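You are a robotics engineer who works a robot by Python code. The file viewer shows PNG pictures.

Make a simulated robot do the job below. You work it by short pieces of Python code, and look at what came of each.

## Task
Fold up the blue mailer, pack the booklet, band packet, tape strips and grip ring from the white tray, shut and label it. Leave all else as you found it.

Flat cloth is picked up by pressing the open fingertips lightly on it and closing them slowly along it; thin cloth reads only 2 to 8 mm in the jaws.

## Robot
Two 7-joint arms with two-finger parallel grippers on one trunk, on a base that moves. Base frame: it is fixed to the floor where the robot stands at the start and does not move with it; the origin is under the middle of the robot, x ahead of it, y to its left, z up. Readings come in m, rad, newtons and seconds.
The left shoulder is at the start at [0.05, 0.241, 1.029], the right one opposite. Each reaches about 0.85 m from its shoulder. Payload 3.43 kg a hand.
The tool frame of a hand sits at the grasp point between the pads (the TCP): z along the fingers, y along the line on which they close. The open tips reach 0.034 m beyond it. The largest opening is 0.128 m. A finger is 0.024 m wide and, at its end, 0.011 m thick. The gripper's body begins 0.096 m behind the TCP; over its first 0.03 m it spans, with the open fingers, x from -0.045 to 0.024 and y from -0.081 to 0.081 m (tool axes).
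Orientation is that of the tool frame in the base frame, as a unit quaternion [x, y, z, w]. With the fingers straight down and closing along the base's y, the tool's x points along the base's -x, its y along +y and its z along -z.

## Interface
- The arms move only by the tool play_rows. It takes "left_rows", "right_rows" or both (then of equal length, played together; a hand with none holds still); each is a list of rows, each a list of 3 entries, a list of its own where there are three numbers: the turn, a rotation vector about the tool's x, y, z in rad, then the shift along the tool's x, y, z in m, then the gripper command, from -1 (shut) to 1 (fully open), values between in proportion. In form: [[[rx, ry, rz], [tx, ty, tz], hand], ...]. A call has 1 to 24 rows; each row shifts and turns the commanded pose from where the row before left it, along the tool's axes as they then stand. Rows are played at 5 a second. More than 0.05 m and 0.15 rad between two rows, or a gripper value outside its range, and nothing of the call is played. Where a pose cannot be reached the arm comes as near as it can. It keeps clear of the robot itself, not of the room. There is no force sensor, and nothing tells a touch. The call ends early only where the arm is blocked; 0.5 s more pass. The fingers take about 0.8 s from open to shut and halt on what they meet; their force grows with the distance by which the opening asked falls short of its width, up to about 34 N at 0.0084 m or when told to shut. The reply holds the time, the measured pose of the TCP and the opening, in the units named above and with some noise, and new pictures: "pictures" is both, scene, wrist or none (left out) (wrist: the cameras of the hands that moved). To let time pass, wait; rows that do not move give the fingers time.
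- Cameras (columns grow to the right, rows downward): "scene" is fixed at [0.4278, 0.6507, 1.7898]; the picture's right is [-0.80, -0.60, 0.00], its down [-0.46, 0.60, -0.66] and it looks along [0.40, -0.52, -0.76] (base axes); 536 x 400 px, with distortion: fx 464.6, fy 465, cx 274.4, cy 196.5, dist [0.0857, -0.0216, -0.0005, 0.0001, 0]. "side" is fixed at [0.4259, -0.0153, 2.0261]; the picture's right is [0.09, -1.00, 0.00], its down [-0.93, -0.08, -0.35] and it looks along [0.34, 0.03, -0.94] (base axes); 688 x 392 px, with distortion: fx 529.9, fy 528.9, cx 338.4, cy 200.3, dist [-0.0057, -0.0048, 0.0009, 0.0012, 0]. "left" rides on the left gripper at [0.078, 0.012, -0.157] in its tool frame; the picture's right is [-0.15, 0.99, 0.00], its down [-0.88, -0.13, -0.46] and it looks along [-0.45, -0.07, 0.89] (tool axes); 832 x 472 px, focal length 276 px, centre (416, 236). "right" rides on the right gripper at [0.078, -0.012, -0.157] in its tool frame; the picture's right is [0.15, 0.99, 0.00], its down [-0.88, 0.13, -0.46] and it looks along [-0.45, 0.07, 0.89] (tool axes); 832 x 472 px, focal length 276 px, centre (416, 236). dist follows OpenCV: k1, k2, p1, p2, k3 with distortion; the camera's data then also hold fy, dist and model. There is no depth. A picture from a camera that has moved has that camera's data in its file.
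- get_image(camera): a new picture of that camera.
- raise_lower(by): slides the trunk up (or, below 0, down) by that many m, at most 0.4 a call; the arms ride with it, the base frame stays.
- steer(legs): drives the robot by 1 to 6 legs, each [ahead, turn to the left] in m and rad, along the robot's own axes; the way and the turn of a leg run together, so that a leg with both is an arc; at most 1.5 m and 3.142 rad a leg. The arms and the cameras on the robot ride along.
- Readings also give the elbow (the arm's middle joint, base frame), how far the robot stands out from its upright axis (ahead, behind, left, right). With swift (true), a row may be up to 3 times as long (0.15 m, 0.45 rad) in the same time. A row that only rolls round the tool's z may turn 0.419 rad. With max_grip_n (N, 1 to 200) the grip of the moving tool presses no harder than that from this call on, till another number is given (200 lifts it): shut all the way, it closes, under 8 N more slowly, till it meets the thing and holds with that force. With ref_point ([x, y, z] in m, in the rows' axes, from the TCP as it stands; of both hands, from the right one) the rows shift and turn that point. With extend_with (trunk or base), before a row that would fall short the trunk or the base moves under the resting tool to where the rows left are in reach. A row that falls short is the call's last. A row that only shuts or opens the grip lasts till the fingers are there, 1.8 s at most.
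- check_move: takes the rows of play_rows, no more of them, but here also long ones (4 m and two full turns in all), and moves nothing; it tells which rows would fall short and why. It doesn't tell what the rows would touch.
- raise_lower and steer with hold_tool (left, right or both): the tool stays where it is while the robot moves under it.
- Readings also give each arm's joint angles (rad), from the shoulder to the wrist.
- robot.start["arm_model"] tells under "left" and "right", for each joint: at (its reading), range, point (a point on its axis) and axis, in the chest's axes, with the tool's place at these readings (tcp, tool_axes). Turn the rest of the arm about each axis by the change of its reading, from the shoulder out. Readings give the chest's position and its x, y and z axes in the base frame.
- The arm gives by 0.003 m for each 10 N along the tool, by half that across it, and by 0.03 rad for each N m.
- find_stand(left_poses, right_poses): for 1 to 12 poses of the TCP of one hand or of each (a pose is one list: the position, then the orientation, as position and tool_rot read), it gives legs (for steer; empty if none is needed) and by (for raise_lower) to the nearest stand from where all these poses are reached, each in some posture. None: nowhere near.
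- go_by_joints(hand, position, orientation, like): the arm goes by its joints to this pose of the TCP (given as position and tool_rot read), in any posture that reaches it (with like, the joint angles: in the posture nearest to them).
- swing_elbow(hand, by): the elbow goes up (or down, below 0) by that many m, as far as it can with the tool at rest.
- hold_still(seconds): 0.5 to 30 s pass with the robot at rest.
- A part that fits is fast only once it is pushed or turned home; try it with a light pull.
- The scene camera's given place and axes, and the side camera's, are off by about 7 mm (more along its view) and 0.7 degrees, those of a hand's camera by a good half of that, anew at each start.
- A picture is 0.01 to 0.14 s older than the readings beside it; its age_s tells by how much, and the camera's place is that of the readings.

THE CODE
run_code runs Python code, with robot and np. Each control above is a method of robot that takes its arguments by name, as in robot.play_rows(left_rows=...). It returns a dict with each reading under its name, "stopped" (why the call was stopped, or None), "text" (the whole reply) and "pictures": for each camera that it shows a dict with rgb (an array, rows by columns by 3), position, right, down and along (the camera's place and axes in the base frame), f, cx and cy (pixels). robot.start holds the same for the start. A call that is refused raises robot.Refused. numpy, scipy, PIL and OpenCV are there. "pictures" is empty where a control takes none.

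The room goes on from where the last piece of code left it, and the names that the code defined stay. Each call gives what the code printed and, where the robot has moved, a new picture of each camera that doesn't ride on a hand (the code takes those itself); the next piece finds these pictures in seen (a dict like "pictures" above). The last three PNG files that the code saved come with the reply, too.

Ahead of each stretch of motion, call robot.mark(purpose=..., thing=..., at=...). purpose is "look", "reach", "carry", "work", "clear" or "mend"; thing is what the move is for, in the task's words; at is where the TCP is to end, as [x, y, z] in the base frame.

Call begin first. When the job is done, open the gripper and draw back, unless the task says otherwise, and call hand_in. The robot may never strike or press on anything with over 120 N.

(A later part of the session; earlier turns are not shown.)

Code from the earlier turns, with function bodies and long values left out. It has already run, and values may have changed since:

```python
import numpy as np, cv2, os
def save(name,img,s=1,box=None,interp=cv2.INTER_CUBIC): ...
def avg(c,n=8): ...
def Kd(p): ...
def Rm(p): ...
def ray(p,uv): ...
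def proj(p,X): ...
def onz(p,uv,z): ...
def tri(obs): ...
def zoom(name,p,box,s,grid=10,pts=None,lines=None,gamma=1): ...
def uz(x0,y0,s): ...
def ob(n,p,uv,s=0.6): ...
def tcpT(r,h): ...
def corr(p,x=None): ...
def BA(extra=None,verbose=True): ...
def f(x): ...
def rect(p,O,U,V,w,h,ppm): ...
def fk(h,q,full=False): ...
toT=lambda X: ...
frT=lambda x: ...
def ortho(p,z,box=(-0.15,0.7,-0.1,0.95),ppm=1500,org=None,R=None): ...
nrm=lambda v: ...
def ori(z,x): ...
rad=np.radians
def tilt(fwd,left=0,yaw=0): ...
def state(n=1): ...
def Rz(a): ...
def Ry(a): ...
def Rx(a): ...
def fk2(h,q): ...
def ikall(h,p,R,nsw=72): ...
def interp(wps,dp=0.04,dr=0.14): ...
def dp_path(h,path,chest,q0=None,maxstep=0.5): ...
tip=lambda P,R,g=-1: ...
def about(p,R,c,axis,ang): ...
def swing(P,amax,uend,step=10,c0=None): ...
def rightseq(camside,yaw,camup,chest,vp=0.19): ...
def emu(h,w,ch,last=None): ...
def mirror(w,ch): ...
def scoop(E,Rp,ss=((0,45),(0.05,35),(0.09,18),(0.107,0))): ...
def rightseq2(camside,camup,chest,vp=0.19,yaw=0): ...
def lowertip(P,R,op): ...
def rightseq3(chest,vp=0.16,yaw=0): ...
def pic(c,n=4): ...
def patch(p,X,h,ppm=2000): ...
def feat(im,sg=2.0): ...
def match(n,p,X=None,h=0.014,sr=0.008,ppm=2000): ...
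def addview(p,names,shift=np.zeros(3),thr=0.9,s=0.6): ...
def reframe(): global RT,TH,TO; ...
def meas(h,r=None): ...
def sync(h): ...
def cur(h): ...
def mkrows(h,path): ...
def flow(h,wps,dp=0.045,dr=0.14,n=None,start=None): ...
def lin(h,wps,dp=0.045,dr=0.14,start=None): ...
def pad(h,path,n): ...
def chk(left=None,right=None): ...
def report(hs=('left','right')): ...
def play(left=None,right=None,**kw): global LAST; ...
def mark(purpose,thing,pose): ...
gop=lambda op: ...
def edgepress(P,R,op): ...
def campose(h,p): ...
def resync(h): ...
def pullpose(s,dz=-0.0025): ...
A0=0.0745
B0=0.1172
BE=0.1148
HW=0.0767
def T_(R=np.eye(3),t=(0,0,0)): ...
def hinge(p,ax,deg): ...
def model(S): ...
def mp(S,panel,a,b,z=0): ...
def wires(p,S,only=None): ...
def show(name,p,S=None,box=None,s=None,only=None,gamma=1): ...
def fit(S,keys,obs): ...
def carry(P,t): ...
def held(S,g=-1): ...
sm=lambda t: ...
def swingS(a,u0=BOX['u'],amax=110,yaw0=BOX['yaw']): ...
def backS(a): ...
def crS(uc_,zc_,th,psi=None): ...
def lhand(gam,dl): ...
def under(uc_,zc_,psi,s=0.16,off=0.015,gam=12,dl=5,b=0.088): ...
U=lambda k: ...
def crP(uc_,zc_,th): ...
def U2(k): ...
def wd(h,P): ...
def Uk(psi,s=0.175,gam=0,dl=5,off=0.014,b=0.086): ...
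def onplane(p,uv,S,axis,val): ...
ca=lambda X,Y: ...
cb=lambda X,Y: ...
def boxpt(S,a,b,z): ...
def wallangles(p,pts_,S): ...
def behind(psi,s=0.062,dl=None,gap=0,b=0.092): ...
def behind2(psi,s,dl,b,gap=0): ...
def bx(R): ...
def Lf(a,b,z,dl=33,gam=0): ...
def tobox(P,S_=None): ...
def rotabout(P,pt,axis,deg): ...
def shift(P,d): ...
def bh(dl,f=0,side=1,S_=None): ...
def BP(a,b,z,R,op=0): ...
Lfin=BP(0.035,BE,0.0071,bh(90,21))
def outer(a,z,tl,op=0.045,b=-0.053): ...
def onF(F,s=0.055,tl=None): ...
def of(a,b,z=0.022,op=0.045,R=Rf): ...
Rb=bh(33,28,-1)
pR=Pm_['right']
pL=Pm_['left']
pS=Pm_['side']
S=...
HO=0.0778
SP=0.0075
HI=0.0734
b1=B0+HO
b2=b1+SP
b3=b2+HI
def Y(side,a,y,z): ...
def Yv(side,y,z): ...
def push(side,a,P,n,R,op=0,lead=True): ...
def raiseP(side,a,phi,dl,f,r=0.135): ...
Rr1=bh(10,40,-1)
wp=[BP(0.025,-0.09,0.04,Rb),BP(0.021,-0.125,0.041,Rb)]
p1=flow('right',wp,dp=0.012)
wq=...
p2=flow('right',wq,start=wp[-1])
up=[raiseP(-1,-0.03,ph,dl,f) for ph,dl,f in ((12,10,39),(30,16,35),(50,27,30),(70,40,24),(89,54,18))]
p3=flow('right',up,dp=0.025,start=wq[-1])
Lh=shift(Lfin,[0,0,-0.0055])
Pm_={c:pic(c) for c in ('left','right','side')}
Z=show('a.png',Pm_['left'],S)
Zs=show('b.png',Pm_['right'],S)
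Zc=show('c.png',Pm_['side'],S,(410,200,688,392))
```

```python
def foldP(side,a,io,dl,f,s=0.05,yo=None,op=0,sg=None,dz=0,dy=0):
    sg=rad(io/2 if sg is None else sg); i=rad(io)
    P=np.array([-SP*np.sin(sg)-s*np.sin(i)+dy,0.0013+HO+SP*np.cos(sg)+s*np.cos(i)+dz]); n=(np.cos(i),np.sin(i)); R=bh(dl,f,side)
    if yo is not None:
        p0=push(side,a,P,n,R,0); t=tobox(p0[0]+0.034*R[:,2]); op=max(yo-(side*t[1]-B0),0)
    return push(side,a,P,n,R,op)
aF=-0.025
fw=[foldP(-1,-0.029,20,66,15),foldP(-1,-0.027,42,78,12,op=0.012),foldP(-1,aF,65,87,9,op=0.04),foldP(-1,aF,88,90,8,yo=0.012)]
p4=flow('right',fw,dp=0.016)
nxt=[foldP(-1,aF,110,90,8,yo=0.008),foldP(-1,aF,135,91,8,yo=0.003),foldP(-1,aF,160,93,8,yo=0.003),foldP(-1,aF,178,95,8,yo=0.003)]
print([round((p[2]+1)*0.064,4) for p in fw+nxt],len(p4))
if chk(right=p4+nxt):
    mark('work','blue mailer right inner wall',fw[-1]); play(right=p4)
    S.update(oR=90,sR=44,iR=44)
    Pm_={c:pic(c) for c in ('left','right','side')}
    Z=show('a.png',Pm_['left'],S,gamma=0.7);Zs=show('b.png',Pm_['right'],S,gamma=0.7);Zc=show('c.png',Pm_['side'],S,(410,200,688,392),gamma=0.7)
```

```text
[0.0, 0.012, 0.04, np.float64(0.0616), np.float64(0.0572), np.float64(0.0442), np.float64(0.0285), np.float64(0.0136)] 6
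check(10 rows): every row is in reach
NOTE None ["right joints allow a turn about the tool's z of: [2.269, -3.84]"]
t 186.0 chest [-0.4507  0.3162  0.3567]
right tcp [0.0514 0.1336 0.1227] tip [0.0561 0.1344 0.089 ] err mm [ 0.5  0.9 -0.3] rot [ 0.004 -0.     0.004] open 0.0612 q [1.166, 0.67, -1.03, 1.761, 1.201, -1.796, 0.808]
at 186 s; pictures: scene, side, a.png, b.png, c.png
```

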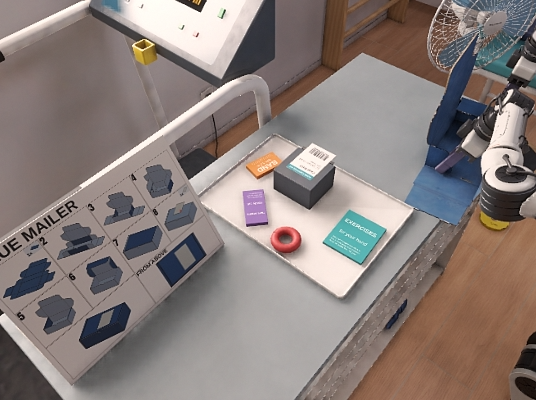

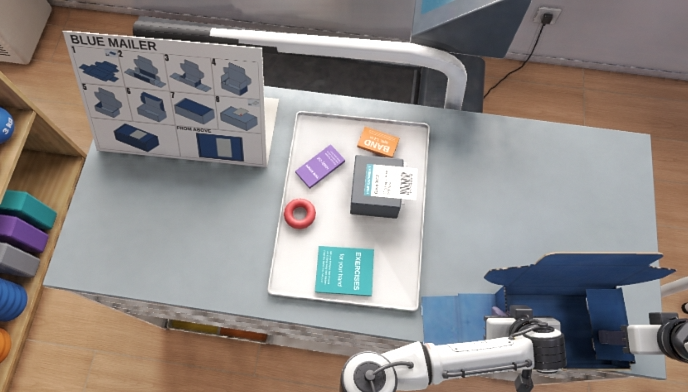

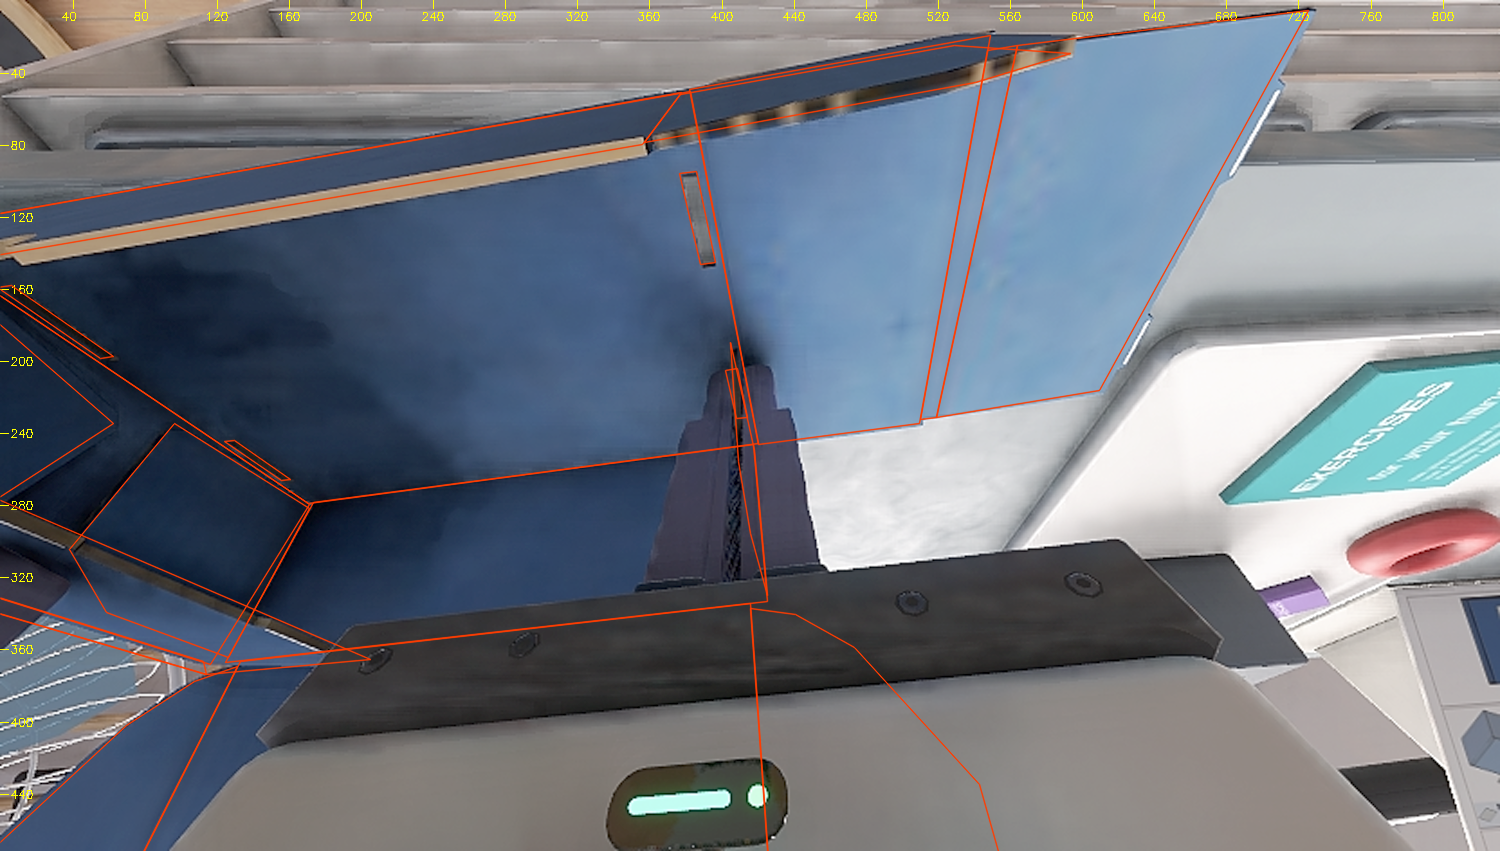

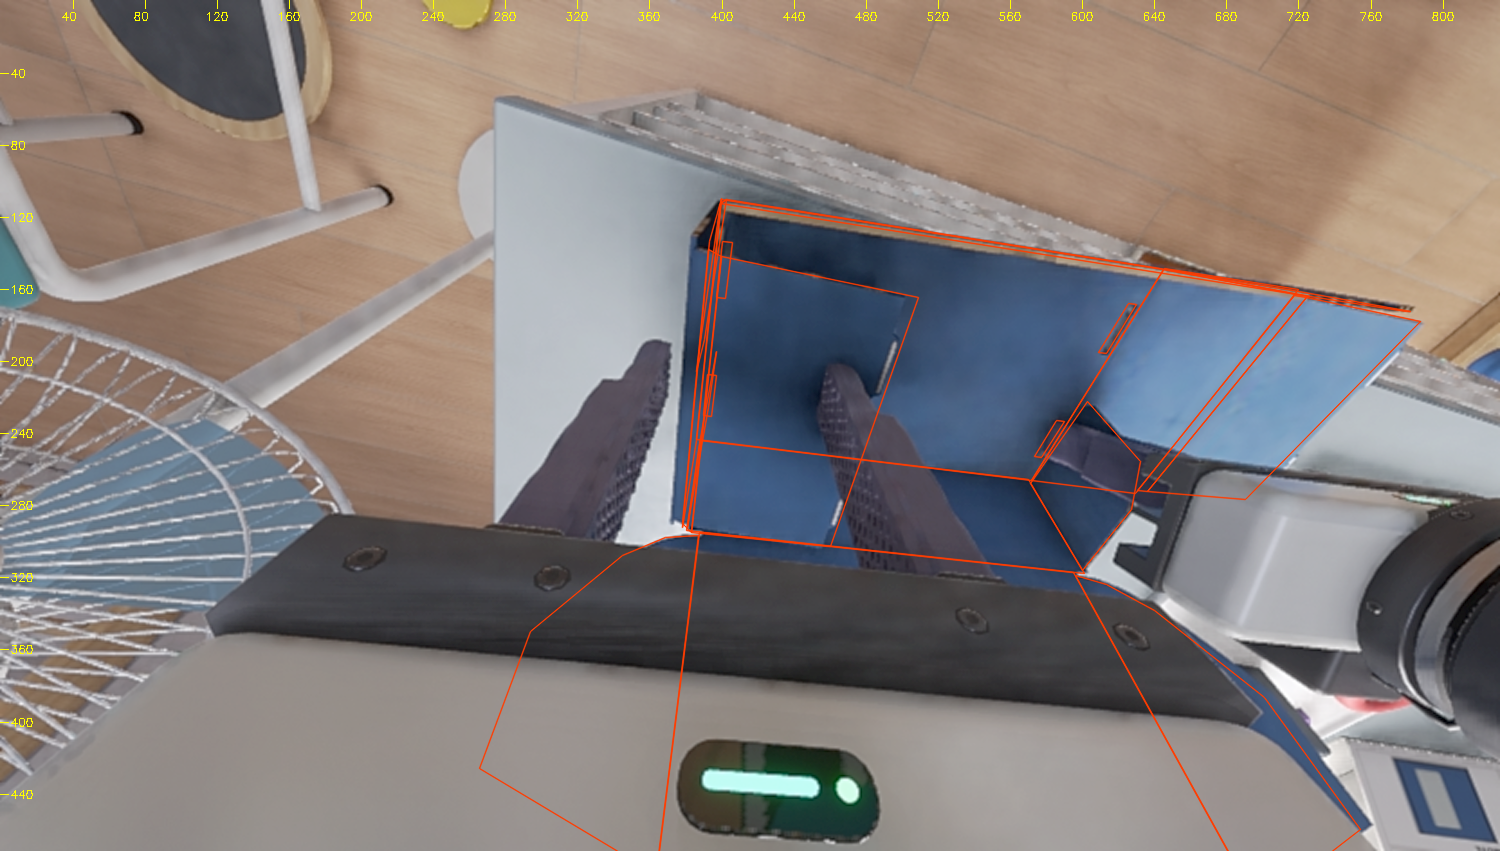

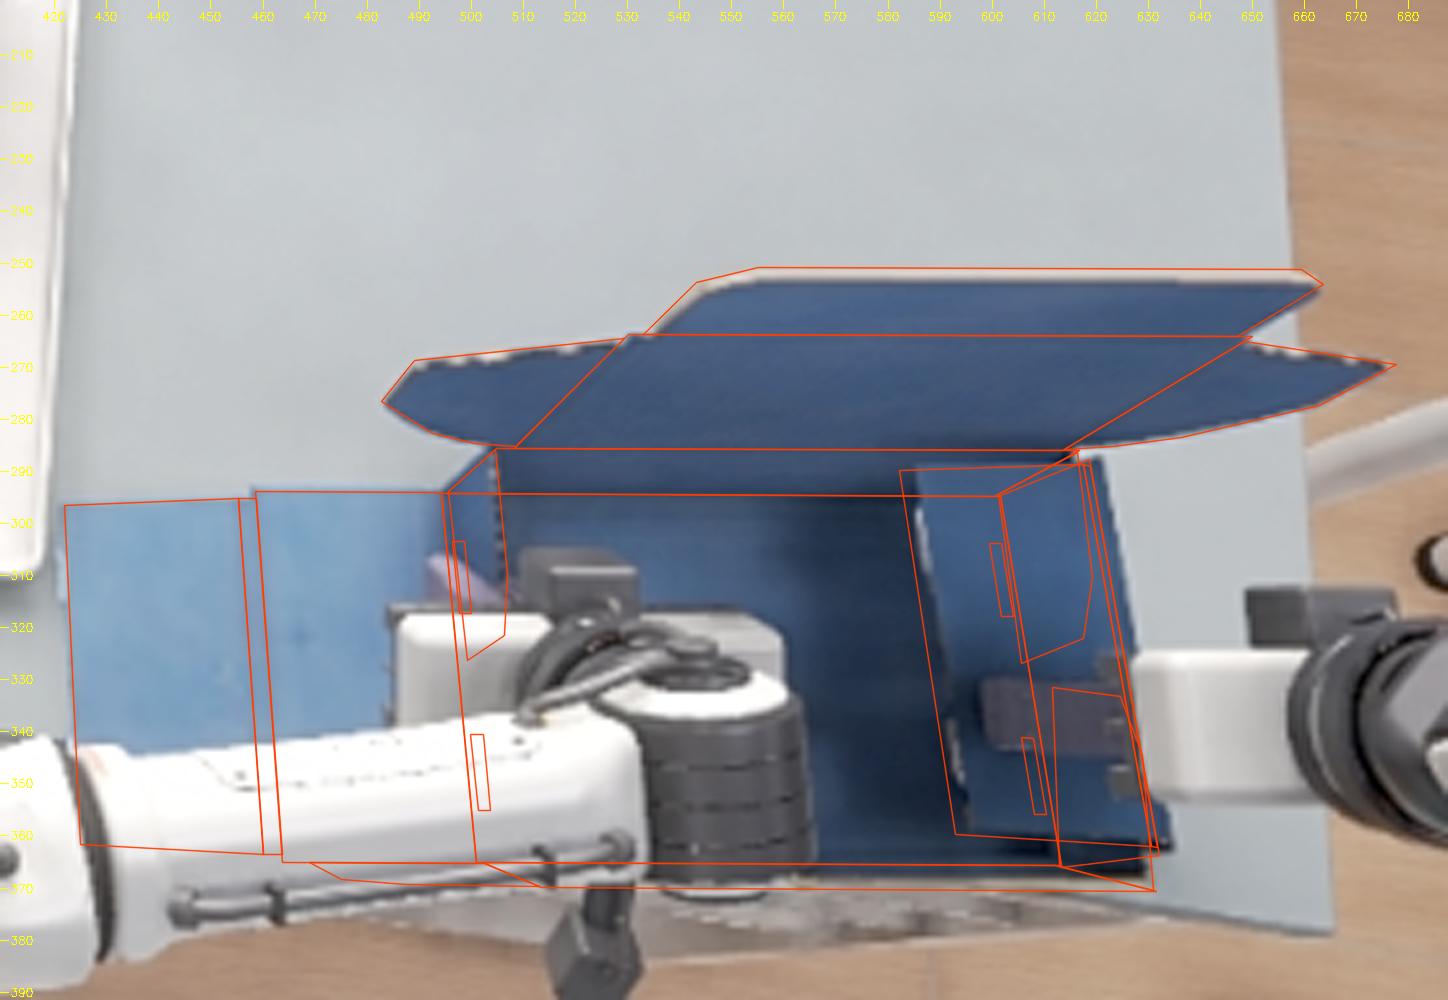

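```python
fw=[foldP(-1,aF,95,83,8,s=0.053,yo=0.018),foldP(-1,aF,110,82,8,s=0.052,yo=0.010),foldP(-1,aF,122,85,8,s=0.051,yo=0.003),foldP(-1,aF,138,89,8,yo=0.002)]
p5=flow('right',fw,dp=0.008)
print([round((p[2]+1)*0.064,4) for p in p5])
mark('work','blue mailer right inner wall',fw[-1]); play(right=p5,max_grip_n=10)
S.update(oR=90,sR=69,iR=69)
Pm_={c:pic(c) for c in ('left','right','side')}
Z=show('a.png',Pm_['left'],S,(0,100,300,400),gamma=0.6);Zs=show('b.png',Pm_['right'],S,(300,80,620,330),gamma=0.6);Zc=show('c.png',Pm_['right'],None,(300,80,620,330),gamma=0.6)
```

```text
[0.0669, 0.0696, 0.0644, 0.0572, 0.0482, 0.0417]
NOTE None ["right joints allow a turn about the tool's z of: [2.443, -3.84]"]
t 187.7 chest [-0.4517  0.3153  0.3547]
right tcp [0.0526 0.1329 0.0828] tip [0.0572 0.1342 0.0491] err mm [1.6 0.8 0.7] rot [-0.001  0.001 -0.001] open 0.0527 q [1.107, 0.691, -1.073, 1.752, 1.159, -1.7, 0.796]
at 188 s; pictures: scene, side, a.png, b.png, c.png
```

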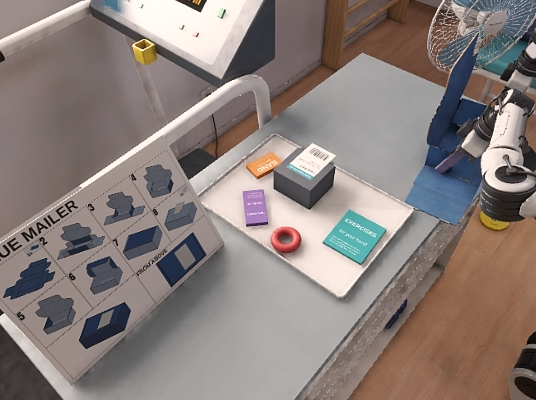

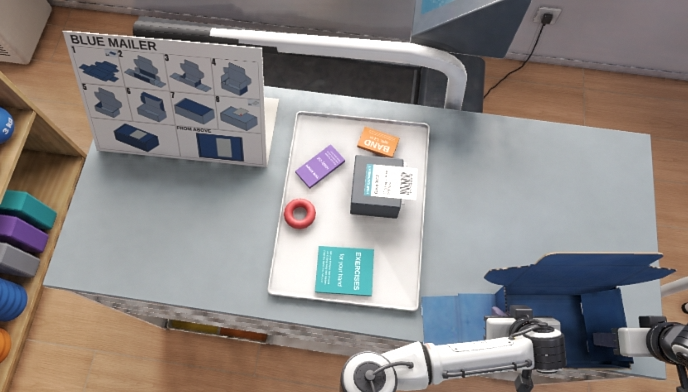

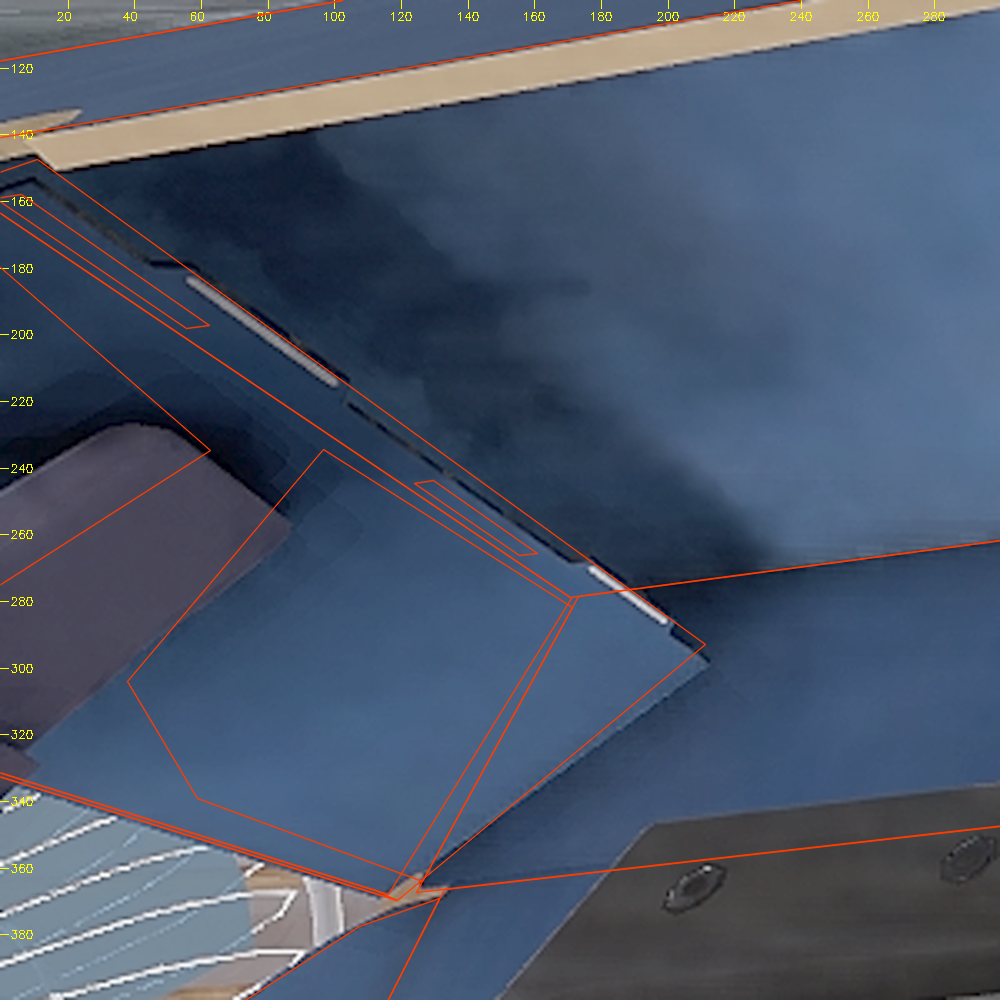

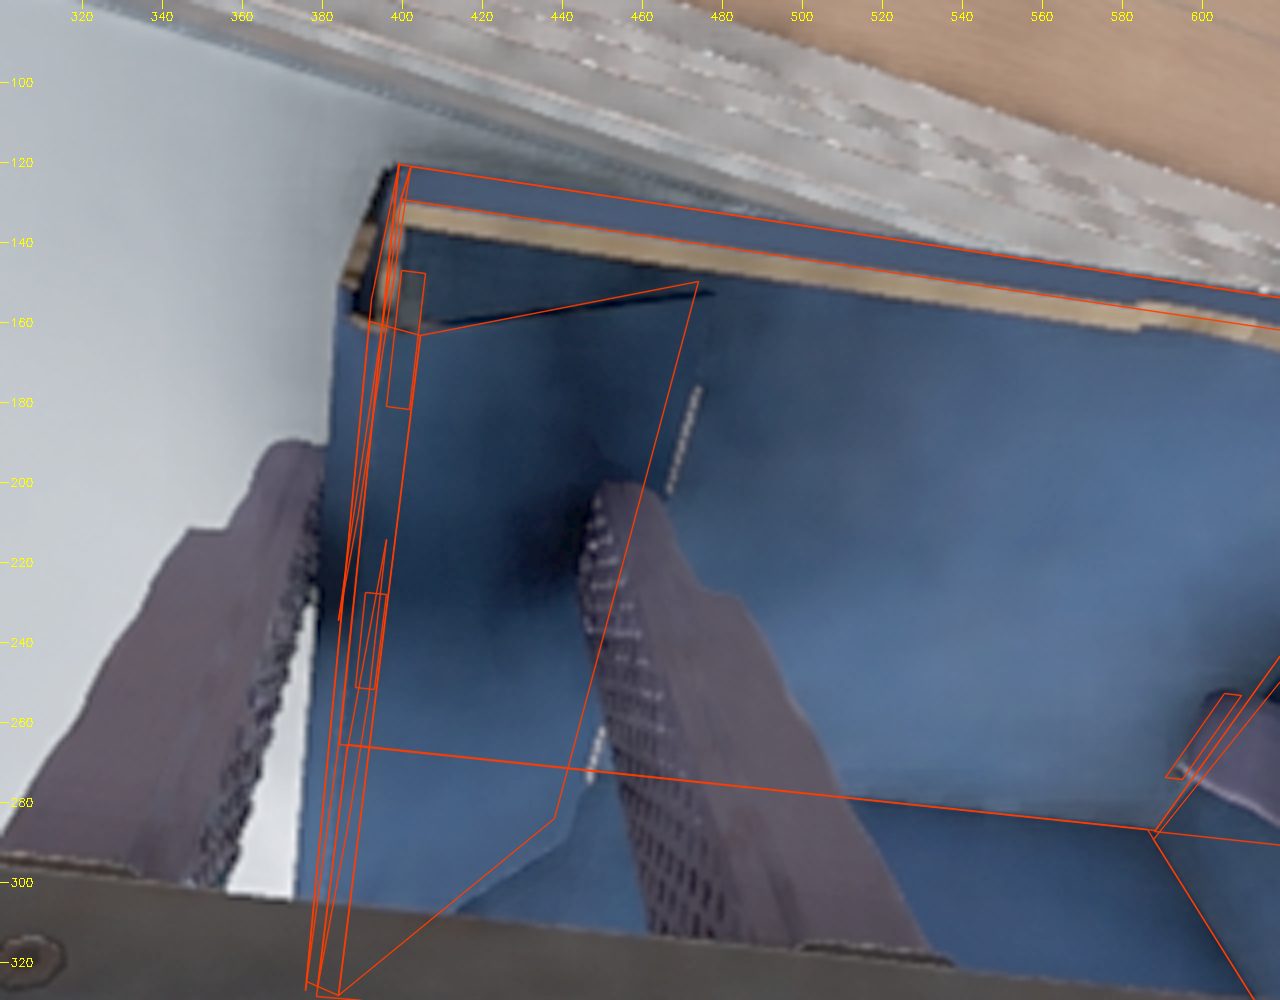

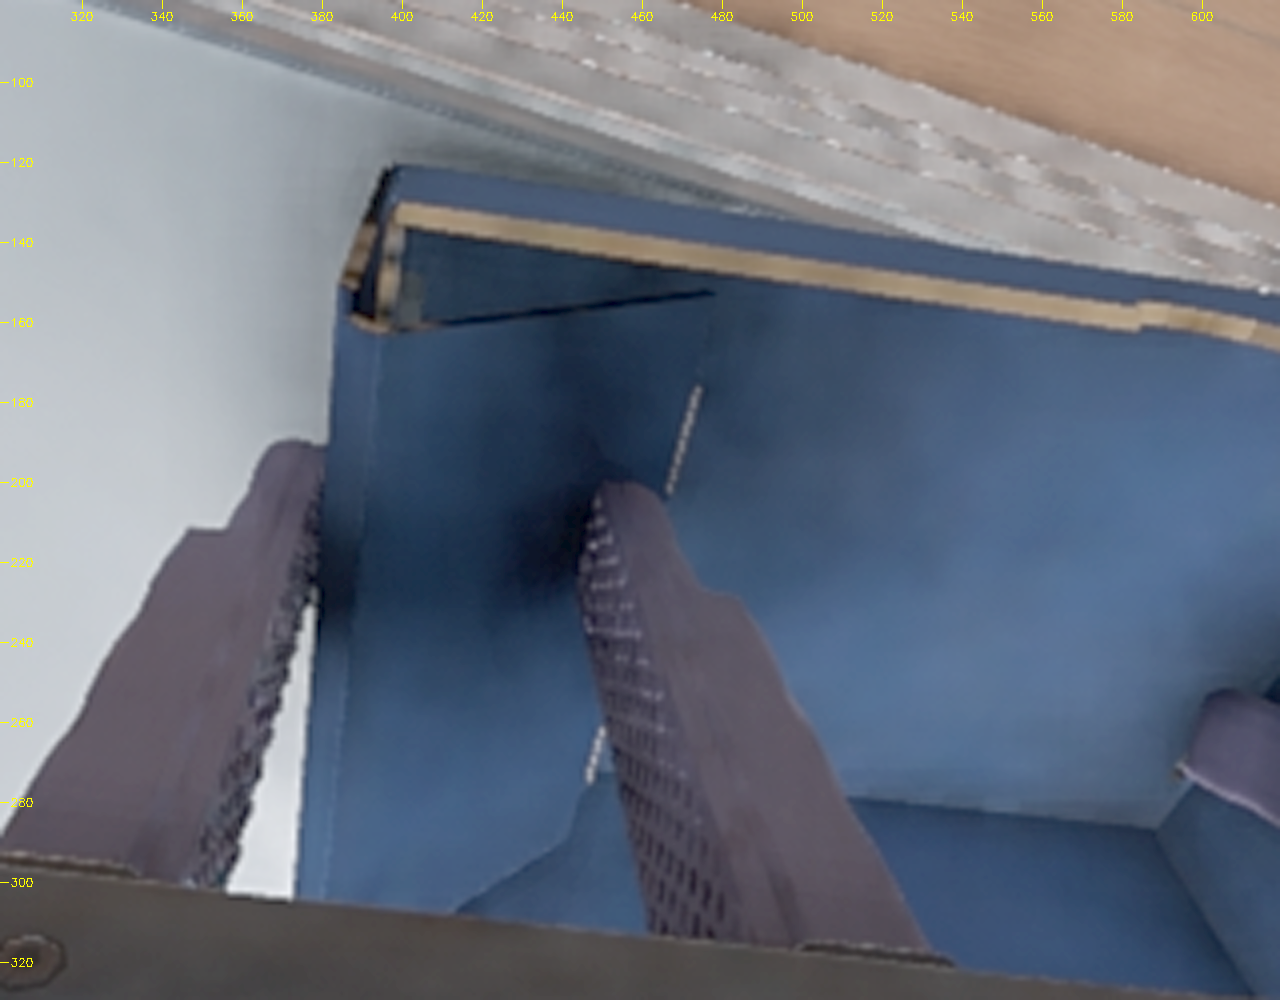

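```python
r=robot.hold_still(seconds=1); print(r['text'])
```

```text
time: 189.0
left_position: [0.6177, -0.3343, 0.9]
left_tool_rot: [-0.04, 0.982, 0.007, 0.186]
left_opening: 0.0022
left_joint angles: [1.33, 0.258, -1.576, 1.569, 0.967, -1.461, 1.475]
left_elbow: [0.4514, -0.0526, 1.1417]
right_position: [0.5839, -0.5537, 0.9431]
right_tool_rot: [-0.038, 0.997, 0.013, 0.069]
right_opening: 0.0408
right_joint angles: [1.105, 0.695, -1.072, 1.751, 1.161, -1.696, 0.794]
right_elbow: [0.3503, -0.7764, 1.114]
trunk travel left (down, up): [-0.387, 0.014]
robot x, y, heading: [0.0945, -0.3416, -0.038]
stands out: [0.548, 0.28, 0.355, 0.498]
chest position: [0.0918, -0.3385, 1.2152]
chest axes: [[0.9992, -0.041, 0.001], [0.041, 0.9992, 0.0002], [-0.001, -0.0002, 1.0]]
at 189 s; pictures: scene, side
```

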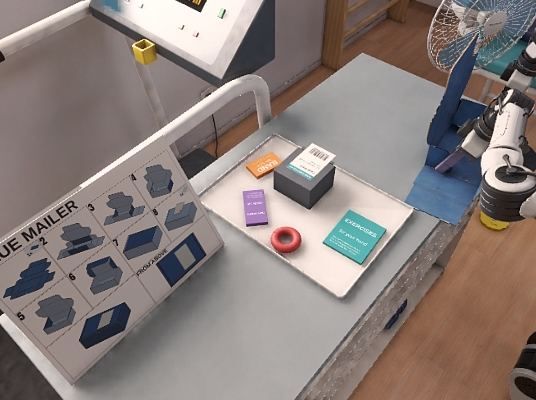

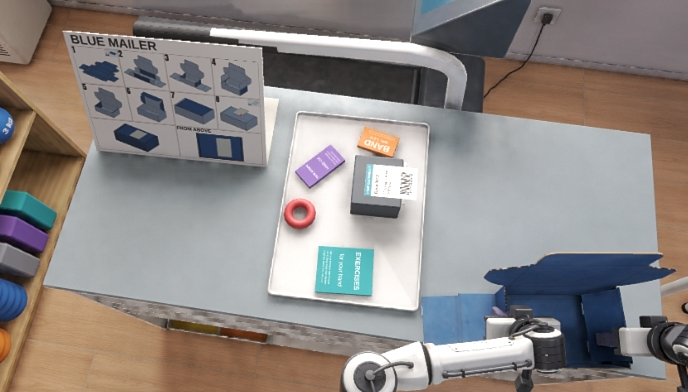

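```python
fw=[foldP(-1,aF,152,91,8,yo=0.0025),foldP(-1,aF,165,93,8,yo=0.0025),foldP(-1,aF,174,95,8,yo=0.0035)]
p6=flow('right',fw,dp=0.004); p6+=[p6[-1]]*2
print([round((p[2]+1)*0.064,4) for p in p6])
mark('work','blue mailer right inner wall',fw[-1]); play(right=p6,max_grip_n=12)
S.update(oR=90,sR=87,iR=87)
Pm_={c:pic(c) for c in ('left','right','side')}
Z=show('a.png',Pm_['left'],S,(0,100,300,400),gamma=0.6);Zs=show('b.png',Pm_['right'],S,(300,80,620,330),gamma=0.6);Zc=show('c.png',Pm_['right'],None,(350,100,480,240),gamma=0.6)
```

```text
[0.0382, 0.0345, 0.0294, 0.0238, 0.0176, 0.0176, 0.0176]
NOTE None ["right joints allow a turn about the tool's z of: [2.443, -3.84]"]
t 191.1 chest [-0.452   0.3154  0.3547]
right tcp [0.0545 0.1235 0.0695] tip [0.0596 0.1216 0.0359] err mm [2.1 1.3 4.2] rot [ 0.007 -0.     0.006] open 0.0255 q [1.11, 0.67, -1.126, 1.747, 1.082, -1.728, 0.803]
at 191 s; pictures: scene, side, a.png, b.png, c.png
```

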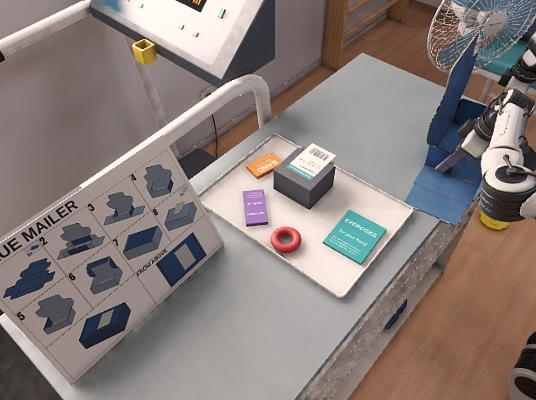

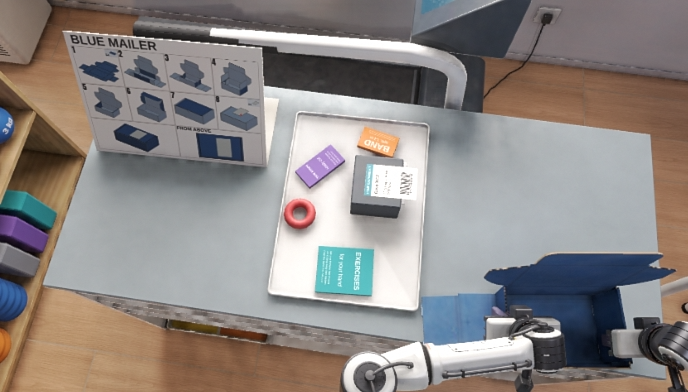

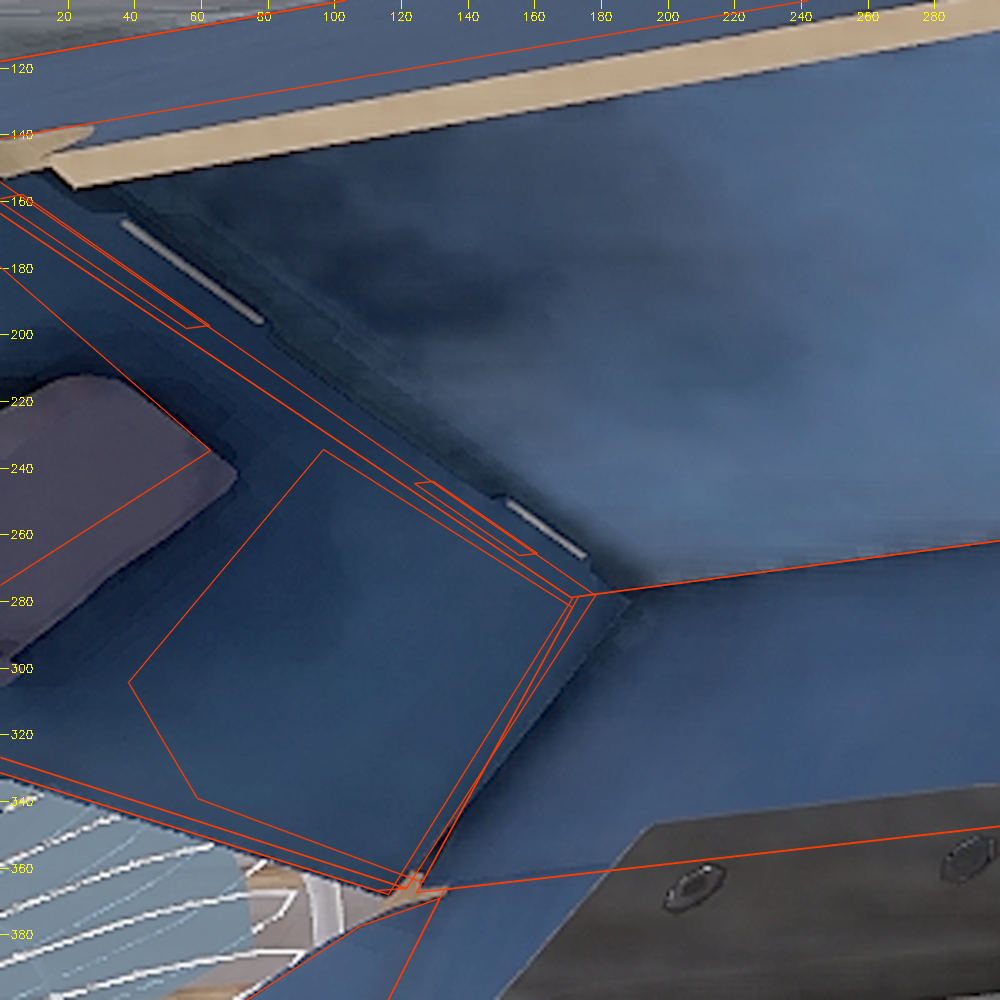

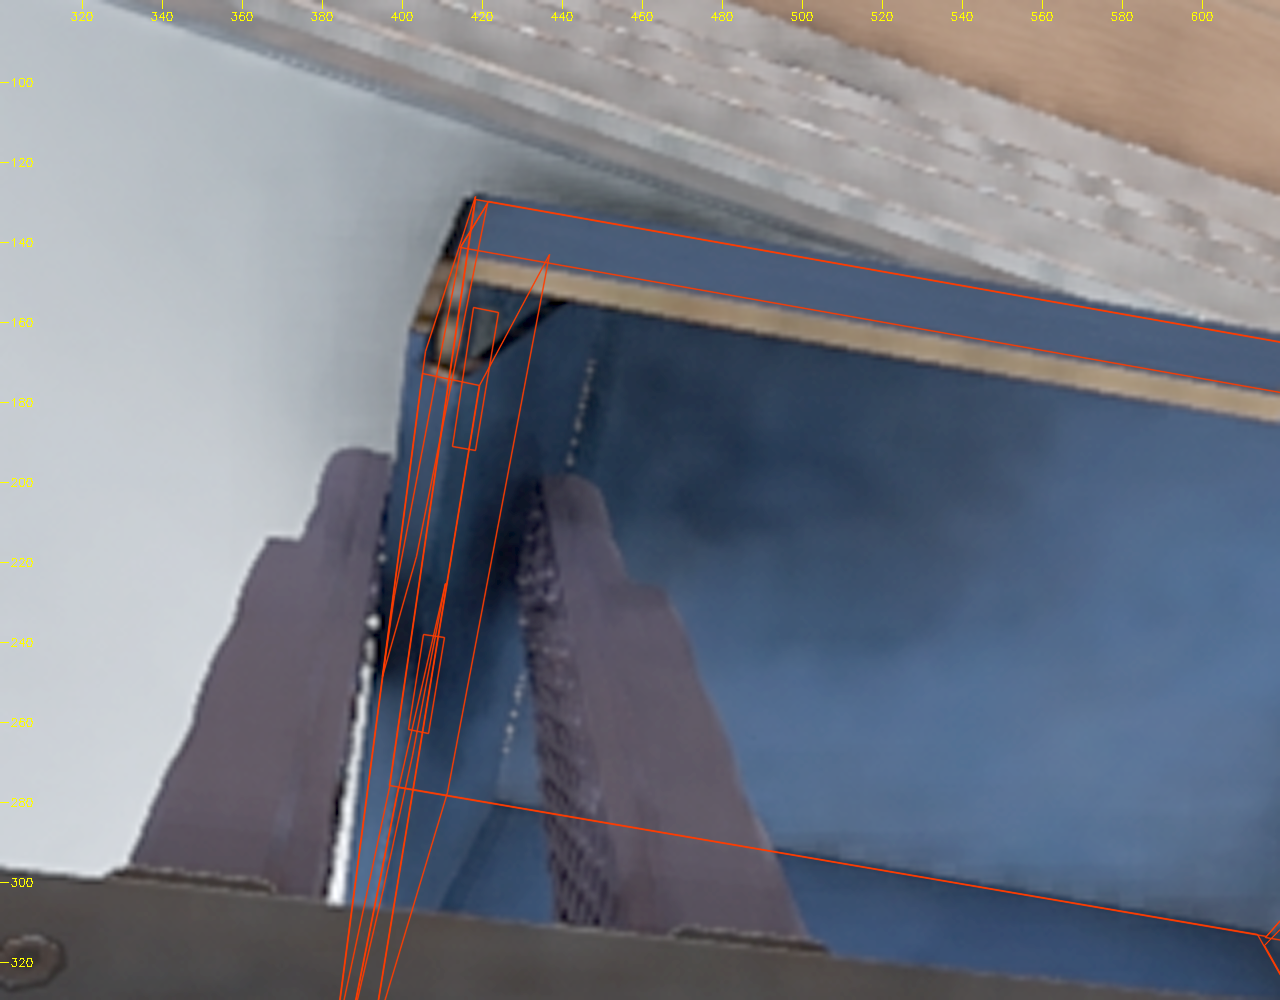

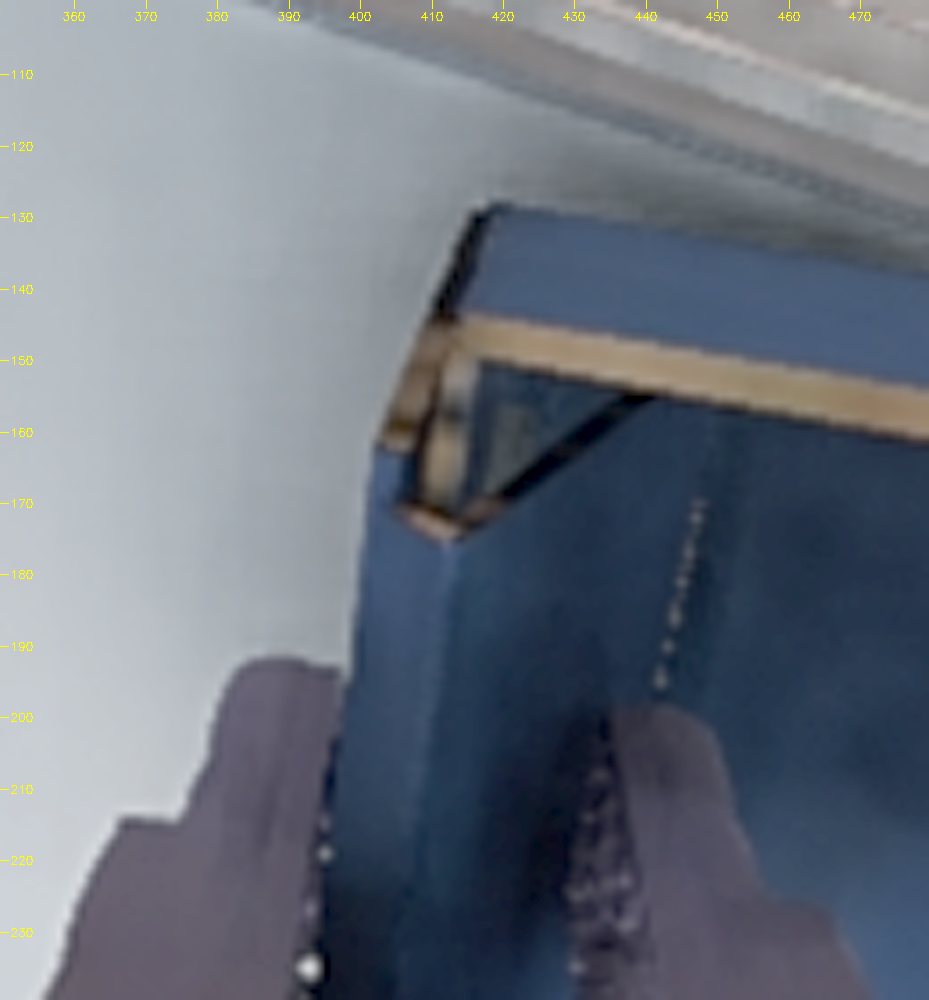

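```python
r=robot.hold_still(seconds=1); LAST=r; print(r['right_opening'],meas('right')[0]-cur('right')[0])
pR=pic('right',8);pL=pic('left',8)
Zc=show('c.png',pR,None,(380,115,470,215),gamma=0.6); Z=show('a.png',pL,None,(0,100,300,400),gamma=0.6); Zs=show('b.png',pR,S,gamma=0.7)
```

```text
0.0199 [0.0006 0.0006 0.0025]
at 192 s; pictures: scene, side, c.png, a.png, b.png
```

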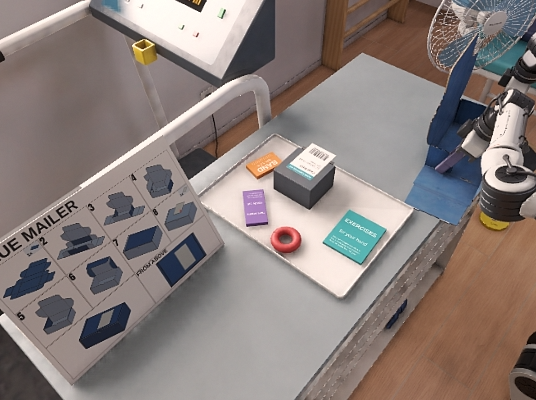

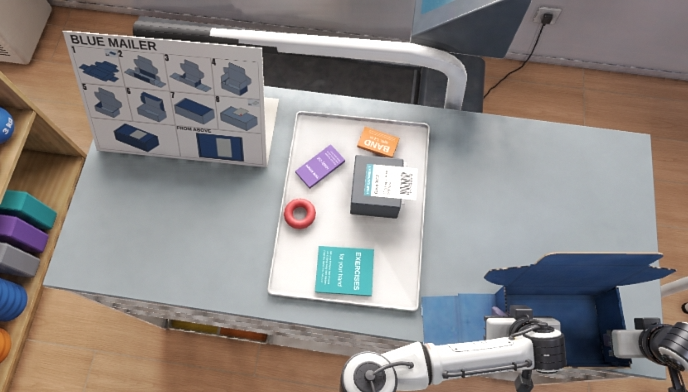

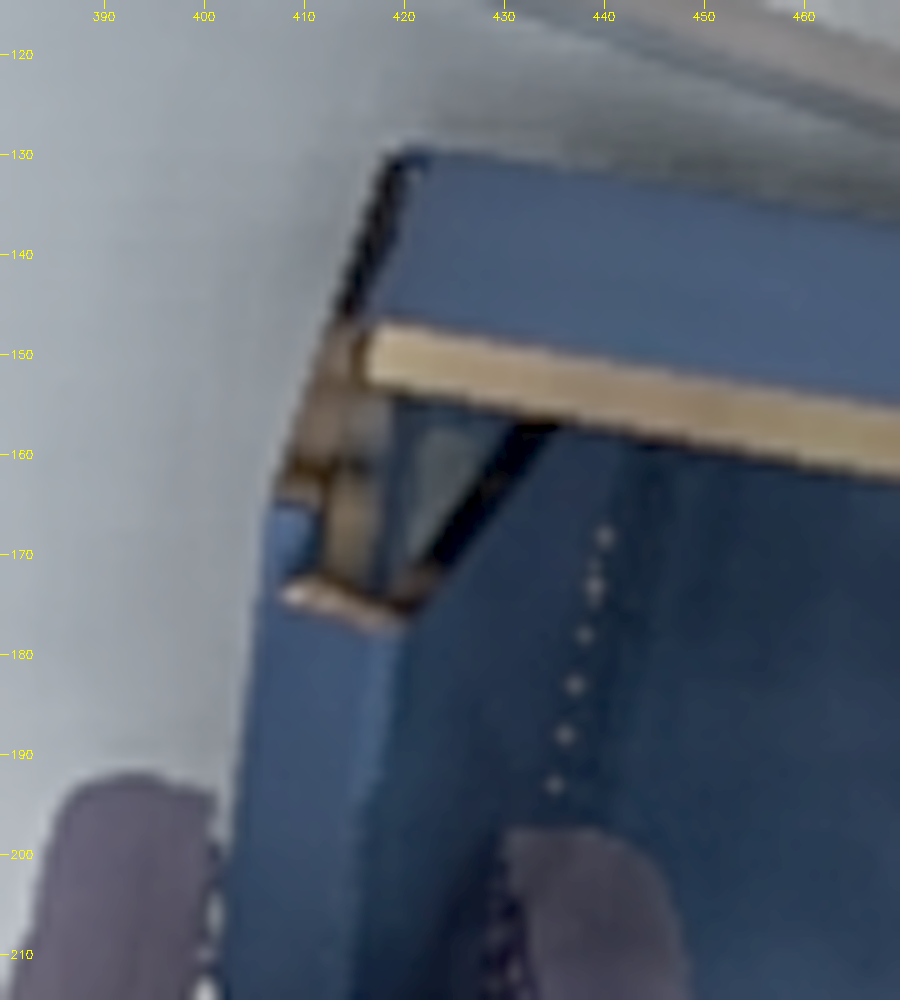

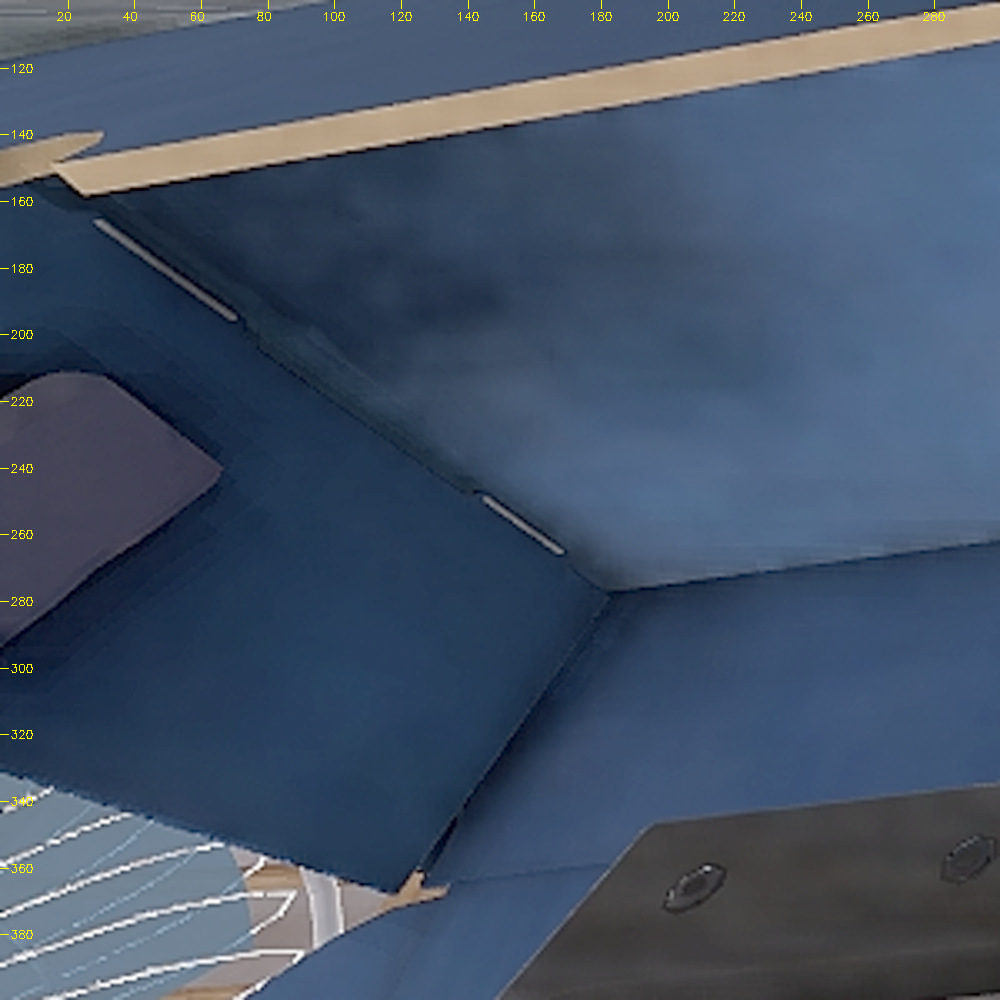

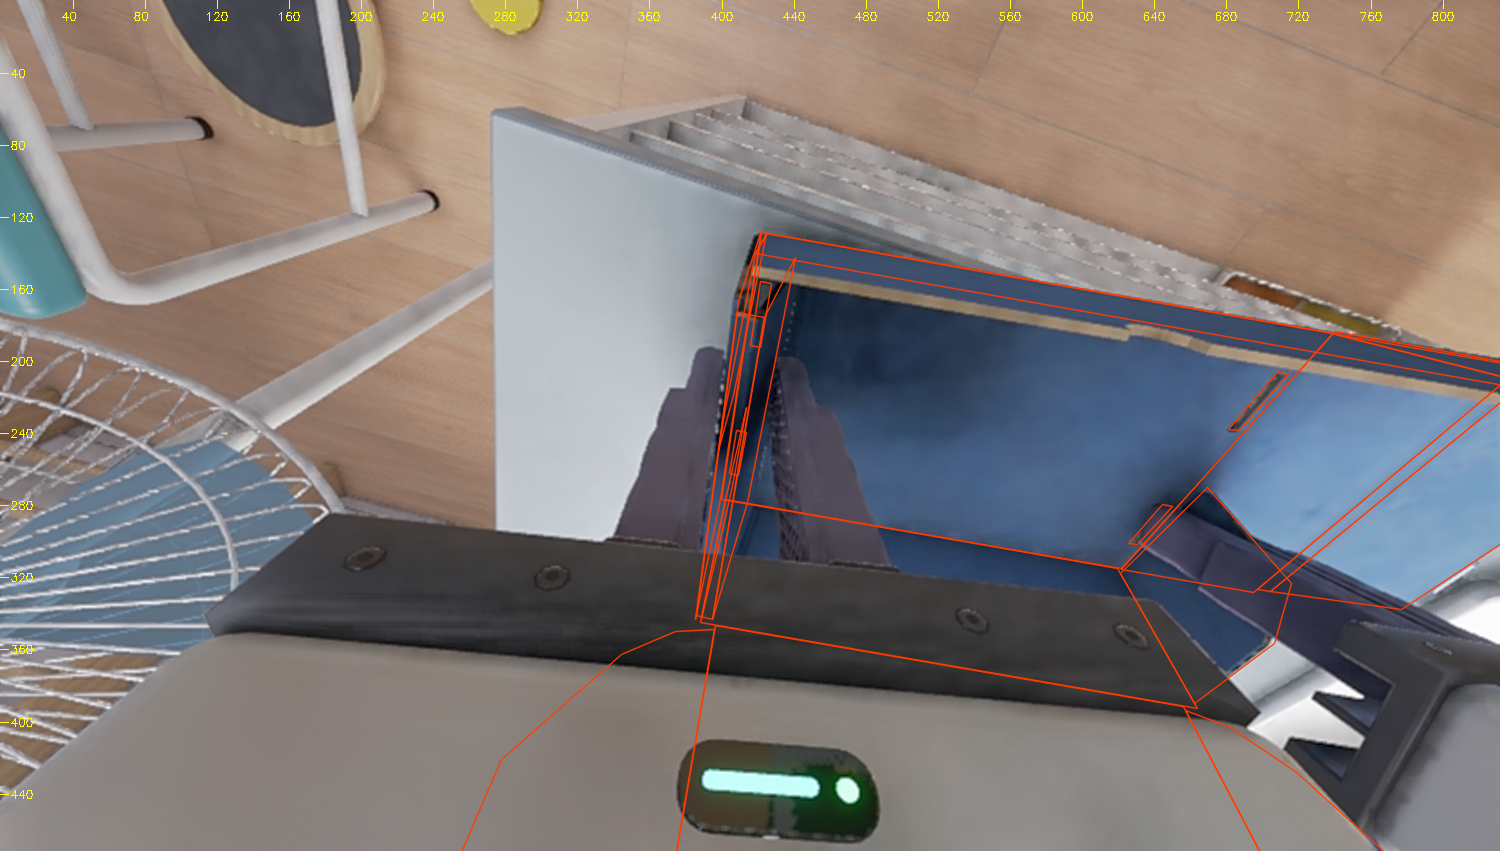

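```python
c=cur('right')
sq=[(c[0]+Yv(-1,0.0012,0.0008),c[1],gop(0.011)),(c[0]+Yv(-1,0.0022,0.0012),c[1],gop(0.006))]
sq+=[sq[-1]]*5
mark('work','blue mailer right inner wall',sq[-1]); play(right=sq,max_grip_n=18)
r=robot.hold_still(seconds=1); LAST=r; print(r['right_opening'],meas('right')[0]-cur('right')[0]); print(r['text'][-200:])
pR=pic('right',6);pL=pic('left',6)
Zc=show('c.png',pR,None,(380,115,470,215),gamma=0.6); Z=show('a.png',pL,None,(0,100,300,400),gamma=0.6); Zs=show('b.png',pL,S,(0,100,300,400),gamma=0.6)
```

```text
NOTE None ["right joints allow a turn about the tool's z of: [2.443, -3.84]"]
t 193.7 chest [-0.4512  0.3157  0.3554]
right tcp [0.0541 0.1186 0.0673] tip [0.0591 0.1167 0.0337] err mm [ 1.4 -1.5  0.8] rot [ 0.01   0.002 -0.002] open 0.0114 q [1.103, 0.681, -1.122, 1.745, 1.082, -1.724, 0.799]
0.0109 [ 0.0015 -0.0016  0.0006]
: [0.0945, -0.3416, -0.038]
stands out: [0.548, 0.28, 0.355, 0.495]
chest position: [0.0922, -0.3379, 1.2159]
chest axes: [[0.9992, -0.0409, 0.0012], [0.0409, 0.9992, 0.0005], [-0.0012, -0.0005, 1.0]]
at 195 s; pictures: scene, side, c.png, a.png, b.png
```

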